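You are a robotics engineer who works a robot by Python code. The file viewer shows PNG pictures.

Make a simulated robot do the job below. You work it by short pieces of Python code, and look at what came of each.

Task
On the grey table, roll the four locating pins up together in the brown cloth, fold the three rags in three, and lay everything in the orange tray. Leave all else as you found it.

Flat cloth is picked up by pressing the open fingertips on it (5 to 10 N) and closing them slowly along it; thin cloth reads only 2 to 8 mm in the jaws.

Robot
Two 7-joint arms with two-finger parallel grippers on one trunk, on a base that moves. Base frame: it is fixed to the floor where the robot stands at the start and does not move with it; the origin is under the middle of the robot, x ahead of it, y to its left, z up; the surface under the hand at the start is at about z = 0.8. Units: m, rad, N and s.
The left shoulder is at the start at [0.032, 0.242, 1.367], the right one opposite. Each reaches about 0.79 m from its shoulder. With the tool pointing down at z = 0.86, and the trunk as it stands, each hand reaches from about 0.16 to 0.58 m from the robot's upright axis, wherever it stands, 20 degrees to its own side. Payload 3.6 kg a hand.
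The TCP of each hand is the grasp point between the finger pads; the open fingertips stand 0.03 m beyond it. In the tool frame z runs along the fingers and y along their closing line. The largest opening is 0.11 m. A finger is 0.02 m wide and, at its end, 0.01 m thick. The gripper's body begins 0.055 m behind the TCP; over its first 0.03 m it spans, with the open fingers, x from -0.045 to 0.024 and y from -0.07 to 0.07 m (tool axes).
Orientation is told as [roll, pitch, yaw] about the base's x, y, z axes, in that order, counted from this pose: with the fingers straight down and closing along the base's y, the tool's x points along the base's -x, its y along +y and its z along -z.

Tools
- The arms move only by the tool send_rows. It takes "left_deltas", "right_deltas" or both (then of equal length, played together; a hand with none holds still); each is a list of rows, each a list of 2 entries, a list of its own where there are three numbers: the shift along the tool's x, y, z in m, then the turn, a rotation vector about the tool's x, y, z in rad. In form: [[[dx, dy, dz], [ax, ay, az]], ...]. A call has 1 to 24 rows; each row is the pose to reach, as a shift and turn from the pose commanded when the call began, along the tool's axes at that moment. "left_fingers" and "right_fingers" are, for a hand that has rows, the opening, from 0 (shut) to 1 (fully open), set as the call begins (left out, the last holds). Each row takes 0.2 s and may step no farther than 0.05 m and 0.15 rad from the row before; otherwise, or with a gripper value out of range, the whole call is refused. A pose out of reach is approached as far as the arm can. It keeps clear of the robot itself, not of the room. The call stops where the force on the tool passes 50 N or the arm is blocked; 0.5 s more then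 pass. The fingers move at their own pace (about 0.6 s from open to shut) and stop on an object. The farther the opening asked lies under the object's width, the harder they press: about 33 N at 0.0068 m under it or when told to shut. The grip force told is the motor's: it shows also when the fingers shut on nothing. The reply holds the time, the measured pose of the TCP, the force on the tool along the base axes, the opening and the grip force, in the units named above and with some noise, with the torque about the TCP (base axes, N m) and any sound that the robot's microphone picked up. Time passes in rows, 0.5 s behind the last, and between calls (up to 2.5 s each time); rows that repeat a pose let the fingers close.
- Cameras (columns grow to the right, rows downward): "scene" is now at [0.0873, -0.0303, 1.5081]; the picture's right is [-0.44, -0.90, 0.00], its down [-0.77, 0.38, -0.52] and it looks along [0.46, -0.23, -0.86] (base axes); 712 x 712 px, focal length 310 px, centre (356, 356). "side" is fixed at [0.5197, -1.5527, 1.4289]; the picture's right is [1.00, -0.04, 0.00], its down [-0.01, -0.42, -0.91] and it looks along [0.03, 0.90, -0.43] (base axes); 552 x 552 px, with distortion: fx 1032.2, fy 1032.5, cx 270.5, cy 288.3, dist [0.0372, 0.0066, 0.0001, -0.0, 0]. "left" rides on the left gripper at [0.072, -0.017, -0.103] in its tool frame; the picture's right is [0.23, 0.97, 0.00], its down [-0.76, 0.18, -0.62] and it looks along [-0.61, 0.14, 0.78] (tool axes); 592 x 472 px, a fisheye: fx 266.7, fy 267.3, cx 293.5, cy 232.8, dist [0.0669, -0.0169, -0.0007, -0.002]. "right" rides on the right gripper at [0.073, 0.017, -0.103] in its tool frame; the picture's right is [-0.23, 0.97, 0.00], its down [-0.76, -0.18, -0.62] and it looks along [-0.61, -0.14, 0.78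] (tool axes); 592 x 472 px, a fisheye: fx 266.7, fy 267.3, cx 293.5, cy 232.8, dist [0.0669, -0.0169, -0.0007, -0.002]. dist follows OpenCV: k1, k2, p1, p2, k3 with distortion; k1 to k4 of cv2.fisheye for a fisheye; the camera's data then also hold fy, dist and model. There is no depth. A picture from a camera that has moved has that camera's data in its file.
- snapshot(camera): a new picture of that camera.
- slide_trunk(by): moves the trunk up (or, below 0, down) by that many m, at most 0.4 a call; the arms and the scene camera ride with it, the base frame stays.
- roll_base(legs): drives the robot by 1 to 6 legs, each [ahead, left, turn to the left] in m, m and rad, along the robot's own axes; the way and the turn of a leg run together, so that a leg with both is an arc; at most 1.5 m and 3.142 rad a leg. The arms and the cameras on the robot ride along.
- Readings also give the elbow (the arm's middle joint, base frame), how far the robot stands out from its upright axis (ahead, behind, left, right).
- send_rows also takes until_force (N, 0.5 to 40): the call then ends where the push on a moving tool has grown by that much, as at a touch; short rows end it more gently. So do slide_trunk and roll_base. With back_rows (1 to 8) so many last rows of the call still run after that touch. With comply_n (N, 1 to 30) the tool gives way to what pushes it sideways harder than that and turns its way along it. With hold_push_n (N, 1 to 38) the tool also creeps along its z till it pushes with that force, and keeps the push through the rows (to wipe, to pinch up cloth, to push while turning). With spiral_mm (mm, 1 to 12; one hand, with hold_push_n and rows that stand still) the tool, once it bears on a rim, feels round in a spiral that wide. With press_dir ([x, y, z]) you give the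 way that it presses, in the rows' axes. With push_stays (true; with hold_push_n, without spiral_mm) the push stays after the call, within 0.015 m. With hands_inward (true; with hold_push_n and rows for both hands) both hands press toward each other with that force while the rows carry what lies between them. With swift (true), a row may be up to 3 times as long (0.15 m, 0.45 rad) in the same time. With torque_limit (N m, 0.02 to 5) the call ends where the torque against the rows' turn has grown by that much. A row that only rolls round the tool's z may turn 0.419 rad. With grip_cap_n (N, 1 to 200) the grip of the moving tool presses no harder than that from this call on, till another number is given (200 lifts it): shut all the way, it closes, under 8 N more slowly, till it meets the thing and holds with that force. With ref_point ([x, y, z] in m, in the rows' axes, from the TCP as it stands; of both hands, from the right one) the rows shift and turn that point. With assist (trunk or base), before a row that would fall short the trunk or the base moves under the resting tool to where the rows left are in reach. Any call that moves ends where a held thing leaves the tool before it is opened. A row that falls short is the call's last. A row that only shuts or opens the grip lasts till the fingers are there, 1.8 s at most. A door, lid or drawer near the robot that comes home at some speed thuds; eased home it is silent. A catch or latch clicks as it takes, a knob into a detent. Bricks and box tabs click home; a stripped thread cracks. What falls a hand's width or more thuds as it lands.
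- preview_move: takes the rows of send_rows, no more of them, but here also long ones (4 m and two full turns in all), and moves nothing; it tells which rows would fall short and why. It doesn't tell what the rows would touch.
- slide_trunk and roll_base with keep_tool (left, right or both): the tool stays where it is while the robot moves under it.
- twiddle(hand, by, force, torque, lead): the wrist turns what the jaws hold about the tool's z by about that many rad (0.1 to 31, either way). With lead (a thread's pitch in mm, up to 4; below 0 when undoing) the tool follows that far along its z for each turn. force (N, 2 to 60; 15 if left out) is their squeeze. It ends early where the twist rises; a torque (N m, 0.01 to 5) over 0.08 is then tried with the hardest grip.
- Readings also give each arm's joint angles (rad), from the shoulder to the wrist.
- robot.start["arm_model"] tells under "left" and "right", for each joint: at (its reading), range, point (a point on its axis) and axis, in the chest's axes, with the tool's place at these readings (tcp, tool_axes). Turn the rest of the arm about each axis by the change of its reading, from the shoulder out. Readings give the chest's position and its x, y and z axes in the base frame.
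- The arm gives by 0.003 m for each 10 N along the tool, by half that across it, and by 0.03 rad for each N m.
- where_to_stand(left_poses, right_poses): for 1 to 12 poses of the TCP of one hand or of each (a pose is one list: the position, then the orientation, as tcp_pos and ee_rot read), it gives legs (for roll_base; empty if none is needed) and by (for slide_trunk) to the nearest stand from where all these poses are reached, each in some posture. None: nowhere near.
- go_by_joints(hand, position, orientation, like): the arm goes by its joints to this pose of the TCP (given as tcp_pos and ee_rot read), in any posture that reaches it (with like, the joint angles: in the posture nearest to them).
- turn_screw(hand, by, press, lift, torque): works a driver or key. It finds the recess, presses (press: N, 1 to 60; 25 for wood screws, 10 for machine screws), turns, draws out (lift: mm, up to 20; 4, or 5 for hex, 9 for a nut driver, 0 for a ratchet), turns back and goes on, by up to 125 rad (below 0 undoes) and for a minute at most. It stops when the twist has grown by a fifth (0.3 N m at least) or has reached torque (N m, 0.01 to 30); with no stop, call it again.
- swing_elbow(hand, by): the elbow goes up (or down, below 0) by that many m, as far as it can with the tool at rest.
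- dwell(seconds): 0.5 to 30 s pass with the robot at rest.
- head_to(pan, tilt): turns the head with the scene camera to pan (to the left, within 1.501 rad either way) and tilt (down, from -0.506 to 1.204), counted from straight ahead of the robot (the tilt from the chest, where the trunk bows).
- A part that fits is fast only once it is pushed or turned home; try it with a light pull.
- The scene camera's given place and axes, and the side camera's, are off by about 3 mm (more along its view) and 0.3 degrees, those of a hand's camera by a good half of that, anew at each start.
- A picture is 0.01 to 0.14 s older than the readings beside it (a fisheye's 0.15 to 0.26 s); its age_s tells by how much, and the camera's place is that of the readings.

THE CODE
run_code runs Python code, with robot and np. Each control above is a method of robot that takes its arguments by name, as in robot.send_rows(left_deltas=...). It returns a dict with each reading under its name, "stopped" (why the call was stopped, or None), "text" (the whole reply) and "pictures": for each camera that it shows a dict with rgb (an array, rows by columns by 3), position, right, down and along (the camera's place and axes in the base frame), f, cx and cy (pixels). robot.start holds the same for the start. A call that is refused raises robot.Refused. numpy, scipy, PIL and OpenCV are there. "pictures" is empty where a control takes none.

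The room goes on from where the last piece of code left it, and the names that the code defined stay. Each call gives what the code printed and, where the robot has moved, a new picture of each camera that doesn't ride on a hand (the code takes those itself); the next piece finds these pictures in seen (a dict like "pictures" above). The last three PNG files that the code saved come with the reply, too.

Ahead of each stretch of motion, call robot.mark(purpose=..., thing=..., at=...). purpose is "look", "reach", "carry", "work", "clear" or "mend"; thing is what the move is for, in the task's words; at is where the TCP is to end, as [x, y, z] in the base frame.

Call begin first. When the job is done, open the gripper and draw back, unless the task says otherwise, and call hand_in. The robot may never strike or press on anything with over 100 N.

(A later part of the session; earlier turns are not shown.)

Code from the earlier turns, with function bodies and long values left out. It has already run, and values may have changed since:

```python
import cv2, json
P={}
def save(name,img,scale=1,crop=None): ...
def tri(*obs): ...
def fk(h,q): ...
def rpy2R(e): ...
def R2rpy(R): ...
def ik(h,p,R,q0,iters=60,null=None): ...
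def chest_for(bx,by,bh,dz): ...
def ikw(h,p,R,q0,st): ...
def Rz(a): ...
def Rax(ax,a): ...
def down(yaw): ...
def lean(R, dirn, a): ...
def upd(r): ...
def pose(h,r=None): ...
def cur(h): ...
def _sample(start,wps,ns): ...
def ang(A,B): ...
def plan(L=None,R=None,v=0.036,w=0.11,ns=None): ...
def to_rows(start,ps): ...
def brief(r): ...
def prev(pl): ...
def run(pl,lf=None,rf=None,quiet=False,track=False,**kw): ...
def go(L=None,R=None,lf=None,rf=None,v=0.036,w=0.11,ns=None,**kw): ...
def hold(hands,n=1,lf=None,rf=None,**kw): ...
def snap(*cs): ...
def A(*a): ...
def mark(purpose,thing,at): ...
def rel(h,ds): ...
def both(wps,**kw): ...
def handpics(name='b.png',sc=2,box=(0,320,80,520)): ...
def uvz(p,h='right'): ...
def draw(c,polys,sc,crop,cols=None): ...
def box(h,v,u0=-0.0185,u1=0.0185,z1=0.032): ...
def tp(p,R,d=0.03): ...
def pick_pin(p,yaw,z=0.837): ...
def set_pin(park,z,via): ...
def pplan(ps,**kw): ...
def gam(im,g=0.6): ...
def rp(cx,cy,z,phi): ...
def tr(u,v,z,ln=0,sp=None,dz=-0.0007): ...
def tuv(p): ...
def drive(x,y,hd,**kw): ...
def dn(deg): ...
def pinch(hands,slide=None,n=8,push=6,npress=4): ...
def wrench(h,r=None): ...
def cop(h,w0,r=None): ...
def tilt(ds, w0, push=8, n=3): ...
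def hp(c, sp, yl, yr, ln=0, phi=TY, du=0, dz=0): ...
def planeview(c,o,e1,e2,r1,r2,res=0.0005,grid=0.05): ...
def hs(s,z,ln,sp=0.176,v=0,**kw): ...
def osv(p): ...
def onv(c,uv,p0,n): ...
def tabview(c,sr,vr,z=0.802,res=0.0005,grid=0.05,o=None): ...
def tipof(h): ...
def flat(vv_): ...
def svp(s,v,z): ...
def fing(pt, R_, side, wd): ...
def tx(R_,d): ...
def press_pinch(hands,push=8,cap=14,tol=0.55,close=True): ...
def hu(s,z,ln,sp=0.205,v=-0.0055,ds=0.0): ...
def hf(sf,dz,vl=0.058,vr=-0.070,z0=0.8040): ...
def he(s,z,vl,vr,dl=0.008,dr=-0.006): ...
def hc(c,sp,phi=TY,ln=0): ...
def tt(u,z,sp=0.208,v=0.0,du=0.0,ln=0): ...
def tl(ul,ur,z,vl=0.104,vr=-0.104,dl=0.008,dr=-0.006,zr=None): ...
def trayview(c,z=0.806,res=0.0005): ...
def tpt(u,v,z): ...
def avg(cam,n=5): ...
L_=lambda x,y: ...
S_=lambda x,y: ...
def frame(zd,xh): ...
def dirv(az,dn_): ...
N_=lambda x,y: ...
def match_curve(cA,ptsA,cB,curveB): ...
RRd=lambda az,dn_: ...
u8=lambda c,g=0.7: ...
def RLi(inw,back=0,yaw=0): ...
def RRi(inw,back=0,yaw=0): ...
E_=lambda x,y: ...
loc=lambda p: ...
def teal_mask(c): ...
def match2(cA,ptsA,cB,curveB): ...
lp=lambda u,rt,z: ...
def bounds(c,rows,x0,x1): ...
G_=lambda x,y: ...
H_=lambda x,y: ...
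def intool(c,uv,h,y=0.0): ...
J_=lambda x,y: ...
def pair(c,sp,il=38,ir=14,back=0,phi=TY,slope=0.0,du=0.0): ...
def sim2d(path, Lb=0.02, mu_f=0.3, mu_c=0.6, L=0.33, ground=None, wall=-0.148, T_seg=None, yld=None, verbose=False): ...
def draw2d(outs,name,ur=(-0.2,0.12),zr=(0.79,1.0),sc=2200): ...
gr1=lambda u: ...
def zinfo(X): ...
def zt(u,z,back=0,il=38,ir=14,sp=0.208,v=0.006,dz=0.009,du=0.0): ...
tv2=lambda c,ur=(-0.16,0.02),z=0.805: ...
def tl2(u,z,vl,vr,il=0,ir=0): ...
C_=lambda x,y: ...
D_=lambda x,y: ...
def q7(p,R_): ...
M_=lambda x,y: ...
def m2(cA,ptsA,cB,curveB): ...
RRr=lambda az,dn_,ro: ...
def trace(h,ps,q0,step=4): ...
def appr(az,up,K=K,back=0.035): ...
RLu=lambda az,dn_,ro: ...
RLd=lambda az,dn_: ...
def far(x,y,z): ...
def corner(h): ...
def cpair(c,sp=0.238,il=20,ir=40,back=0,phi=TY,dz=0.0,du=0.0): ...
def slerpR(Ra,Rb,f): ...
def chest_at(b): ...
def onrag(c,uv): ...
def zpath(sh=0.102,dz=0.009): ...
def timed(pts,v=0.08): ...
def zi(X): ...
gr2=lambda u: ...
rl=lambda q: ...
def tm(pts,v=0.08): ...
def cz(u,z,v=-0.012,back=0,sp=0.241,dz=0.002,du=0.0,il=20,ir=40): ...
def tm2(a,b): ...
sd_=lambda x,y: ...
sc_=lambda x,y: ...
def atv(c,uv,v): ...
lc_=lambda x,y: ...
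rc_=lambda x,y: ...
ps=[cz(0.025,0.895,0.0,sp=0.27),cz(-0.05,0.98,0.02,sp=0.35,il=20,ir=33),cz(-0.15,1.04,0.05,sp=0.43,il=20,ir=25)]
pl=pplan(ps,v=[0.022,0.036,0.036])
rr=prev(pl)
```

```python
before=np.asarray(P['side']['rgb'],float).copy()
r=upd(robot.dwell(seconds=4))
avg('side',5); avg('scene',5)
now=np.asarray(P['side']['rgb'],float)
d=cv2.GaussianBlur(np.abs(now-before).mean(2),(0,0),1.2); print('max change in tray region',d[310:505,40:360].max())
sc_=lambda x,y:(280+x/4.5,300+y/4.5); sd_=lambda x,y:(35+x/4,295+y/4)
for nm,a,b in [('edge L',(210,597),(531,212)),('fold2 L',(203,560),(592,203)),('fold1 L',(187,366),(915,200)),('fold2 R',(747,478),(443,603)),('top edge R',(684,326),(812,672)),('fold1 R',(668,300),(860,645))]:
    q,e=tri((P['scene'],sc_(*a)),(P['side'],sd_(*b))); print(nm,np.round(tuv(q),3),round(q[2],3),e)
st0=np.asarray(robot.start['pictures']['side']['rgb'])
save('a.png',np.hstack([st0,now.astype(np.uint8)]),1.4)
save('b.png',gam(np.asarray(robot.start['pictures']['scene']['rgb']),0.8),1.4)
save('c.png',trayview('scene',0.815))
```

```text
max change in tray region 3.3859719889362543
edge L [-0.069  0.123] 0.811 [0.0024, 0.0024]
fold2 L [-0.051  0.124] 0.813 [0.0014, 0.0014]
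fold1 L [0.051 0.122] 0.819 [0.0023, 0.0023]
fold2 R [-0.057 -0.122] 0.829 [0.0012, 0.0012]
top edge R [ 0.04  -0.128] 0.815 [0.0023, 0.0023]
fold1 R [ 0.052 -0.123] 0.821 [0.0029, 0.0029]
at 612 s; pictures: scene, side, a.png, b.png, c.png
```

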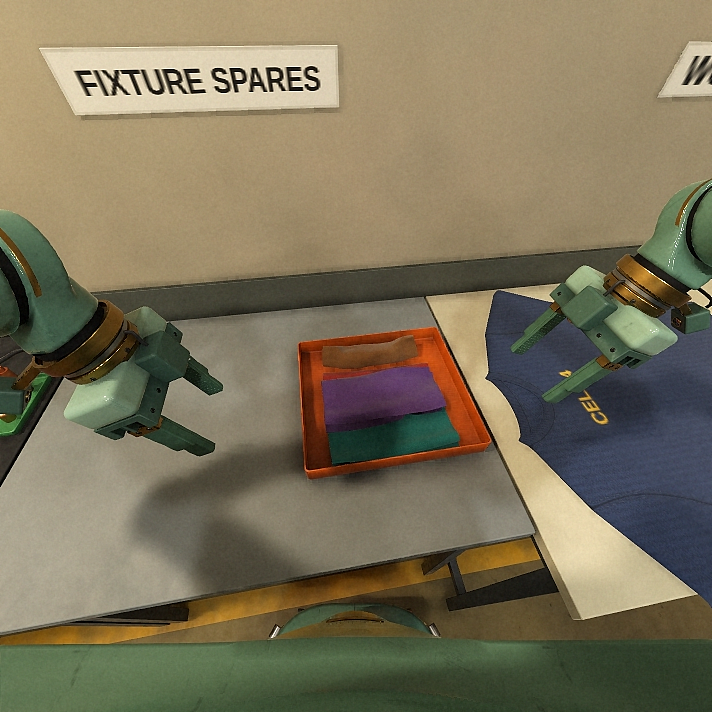

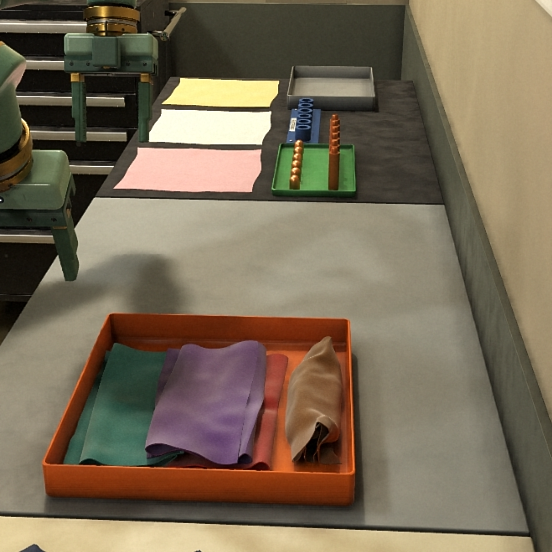

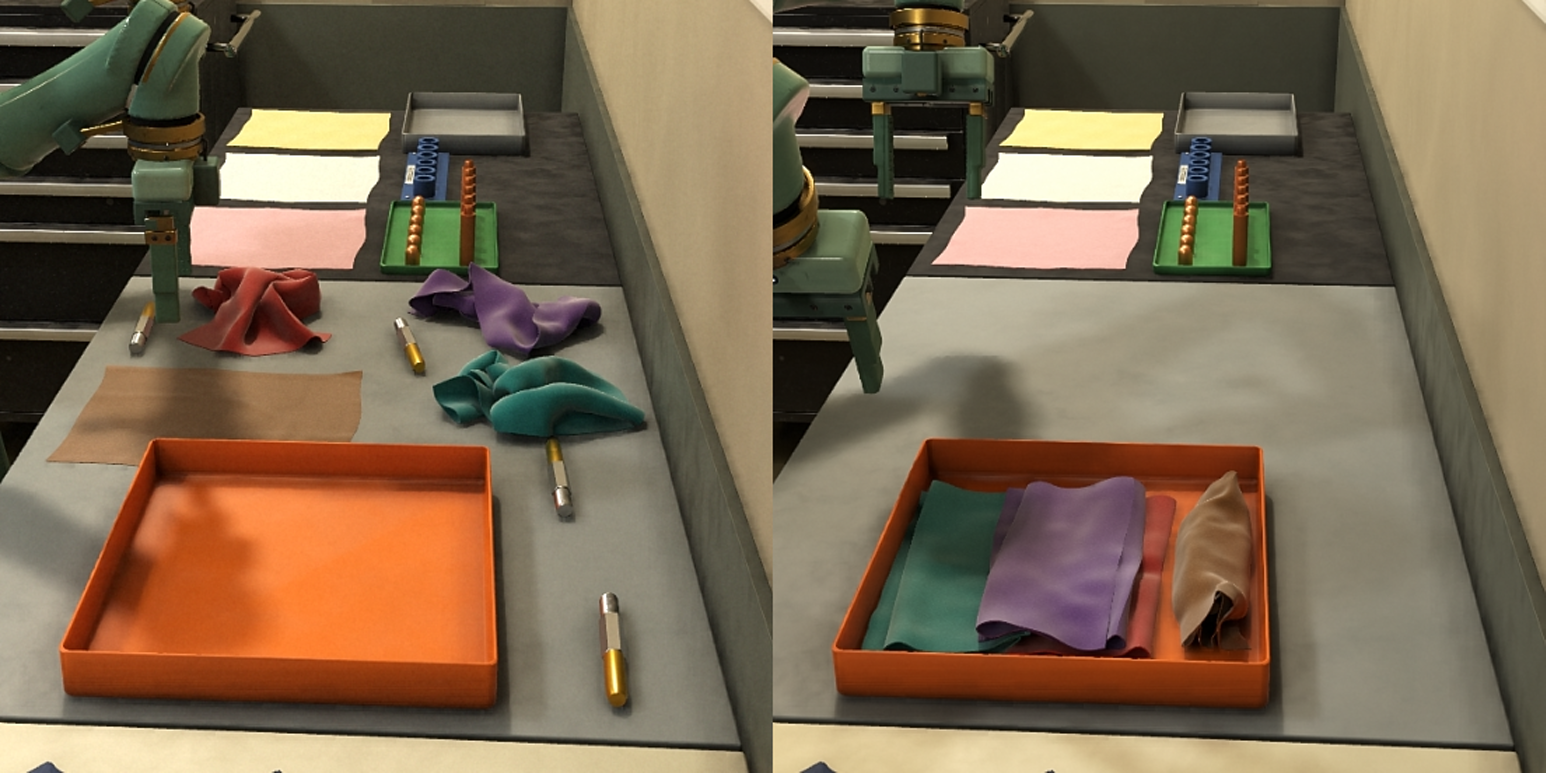

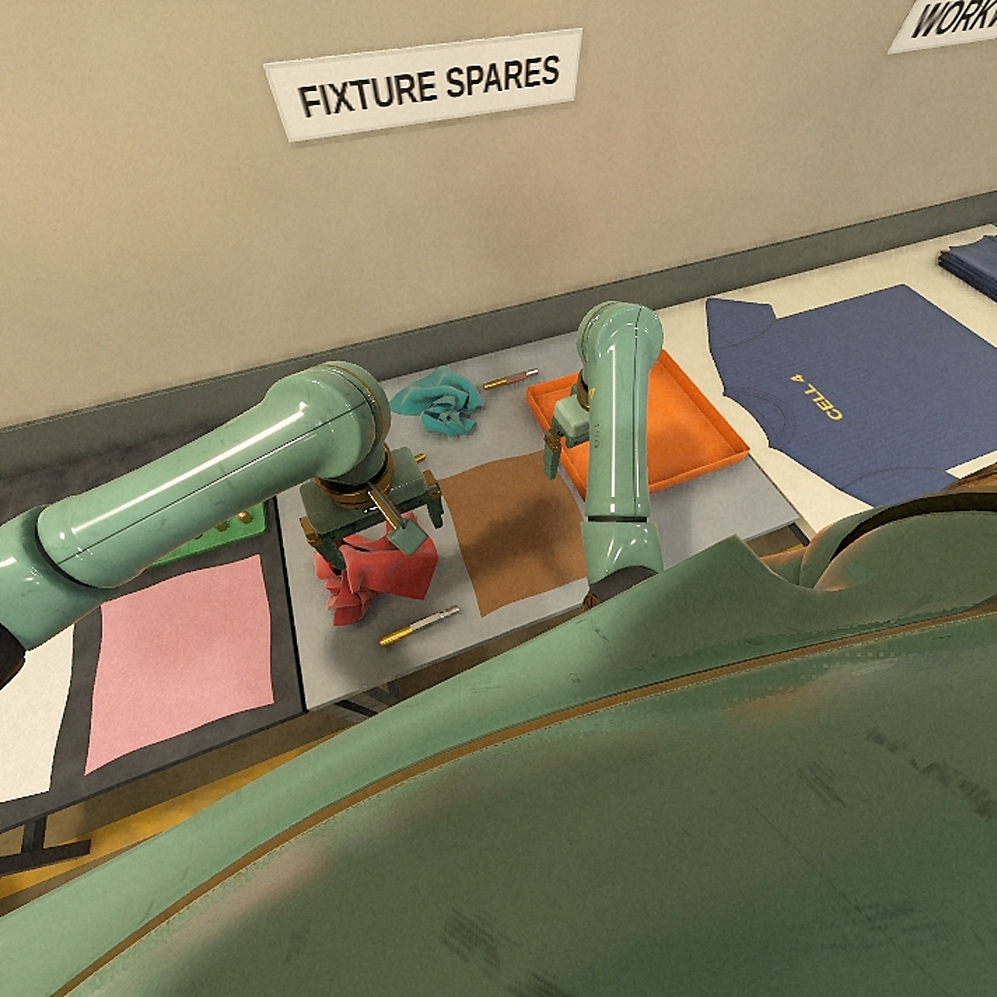

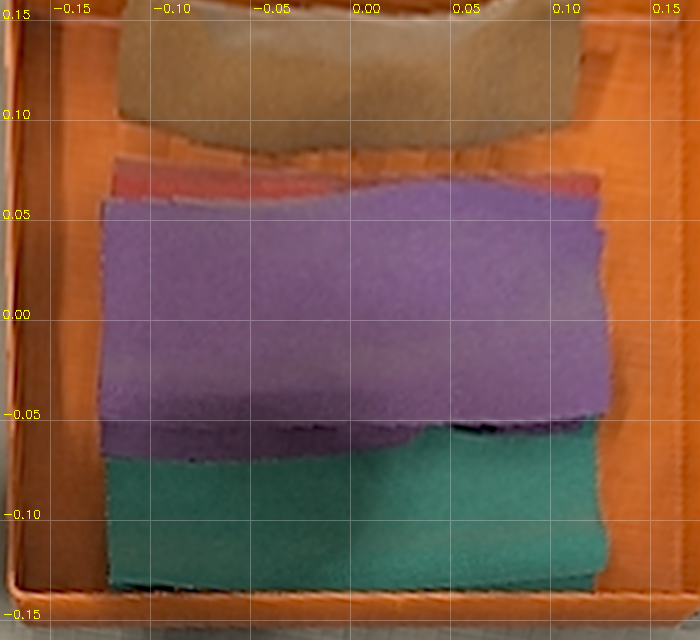

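Request:
hand_in()

```text
Handed in.
```

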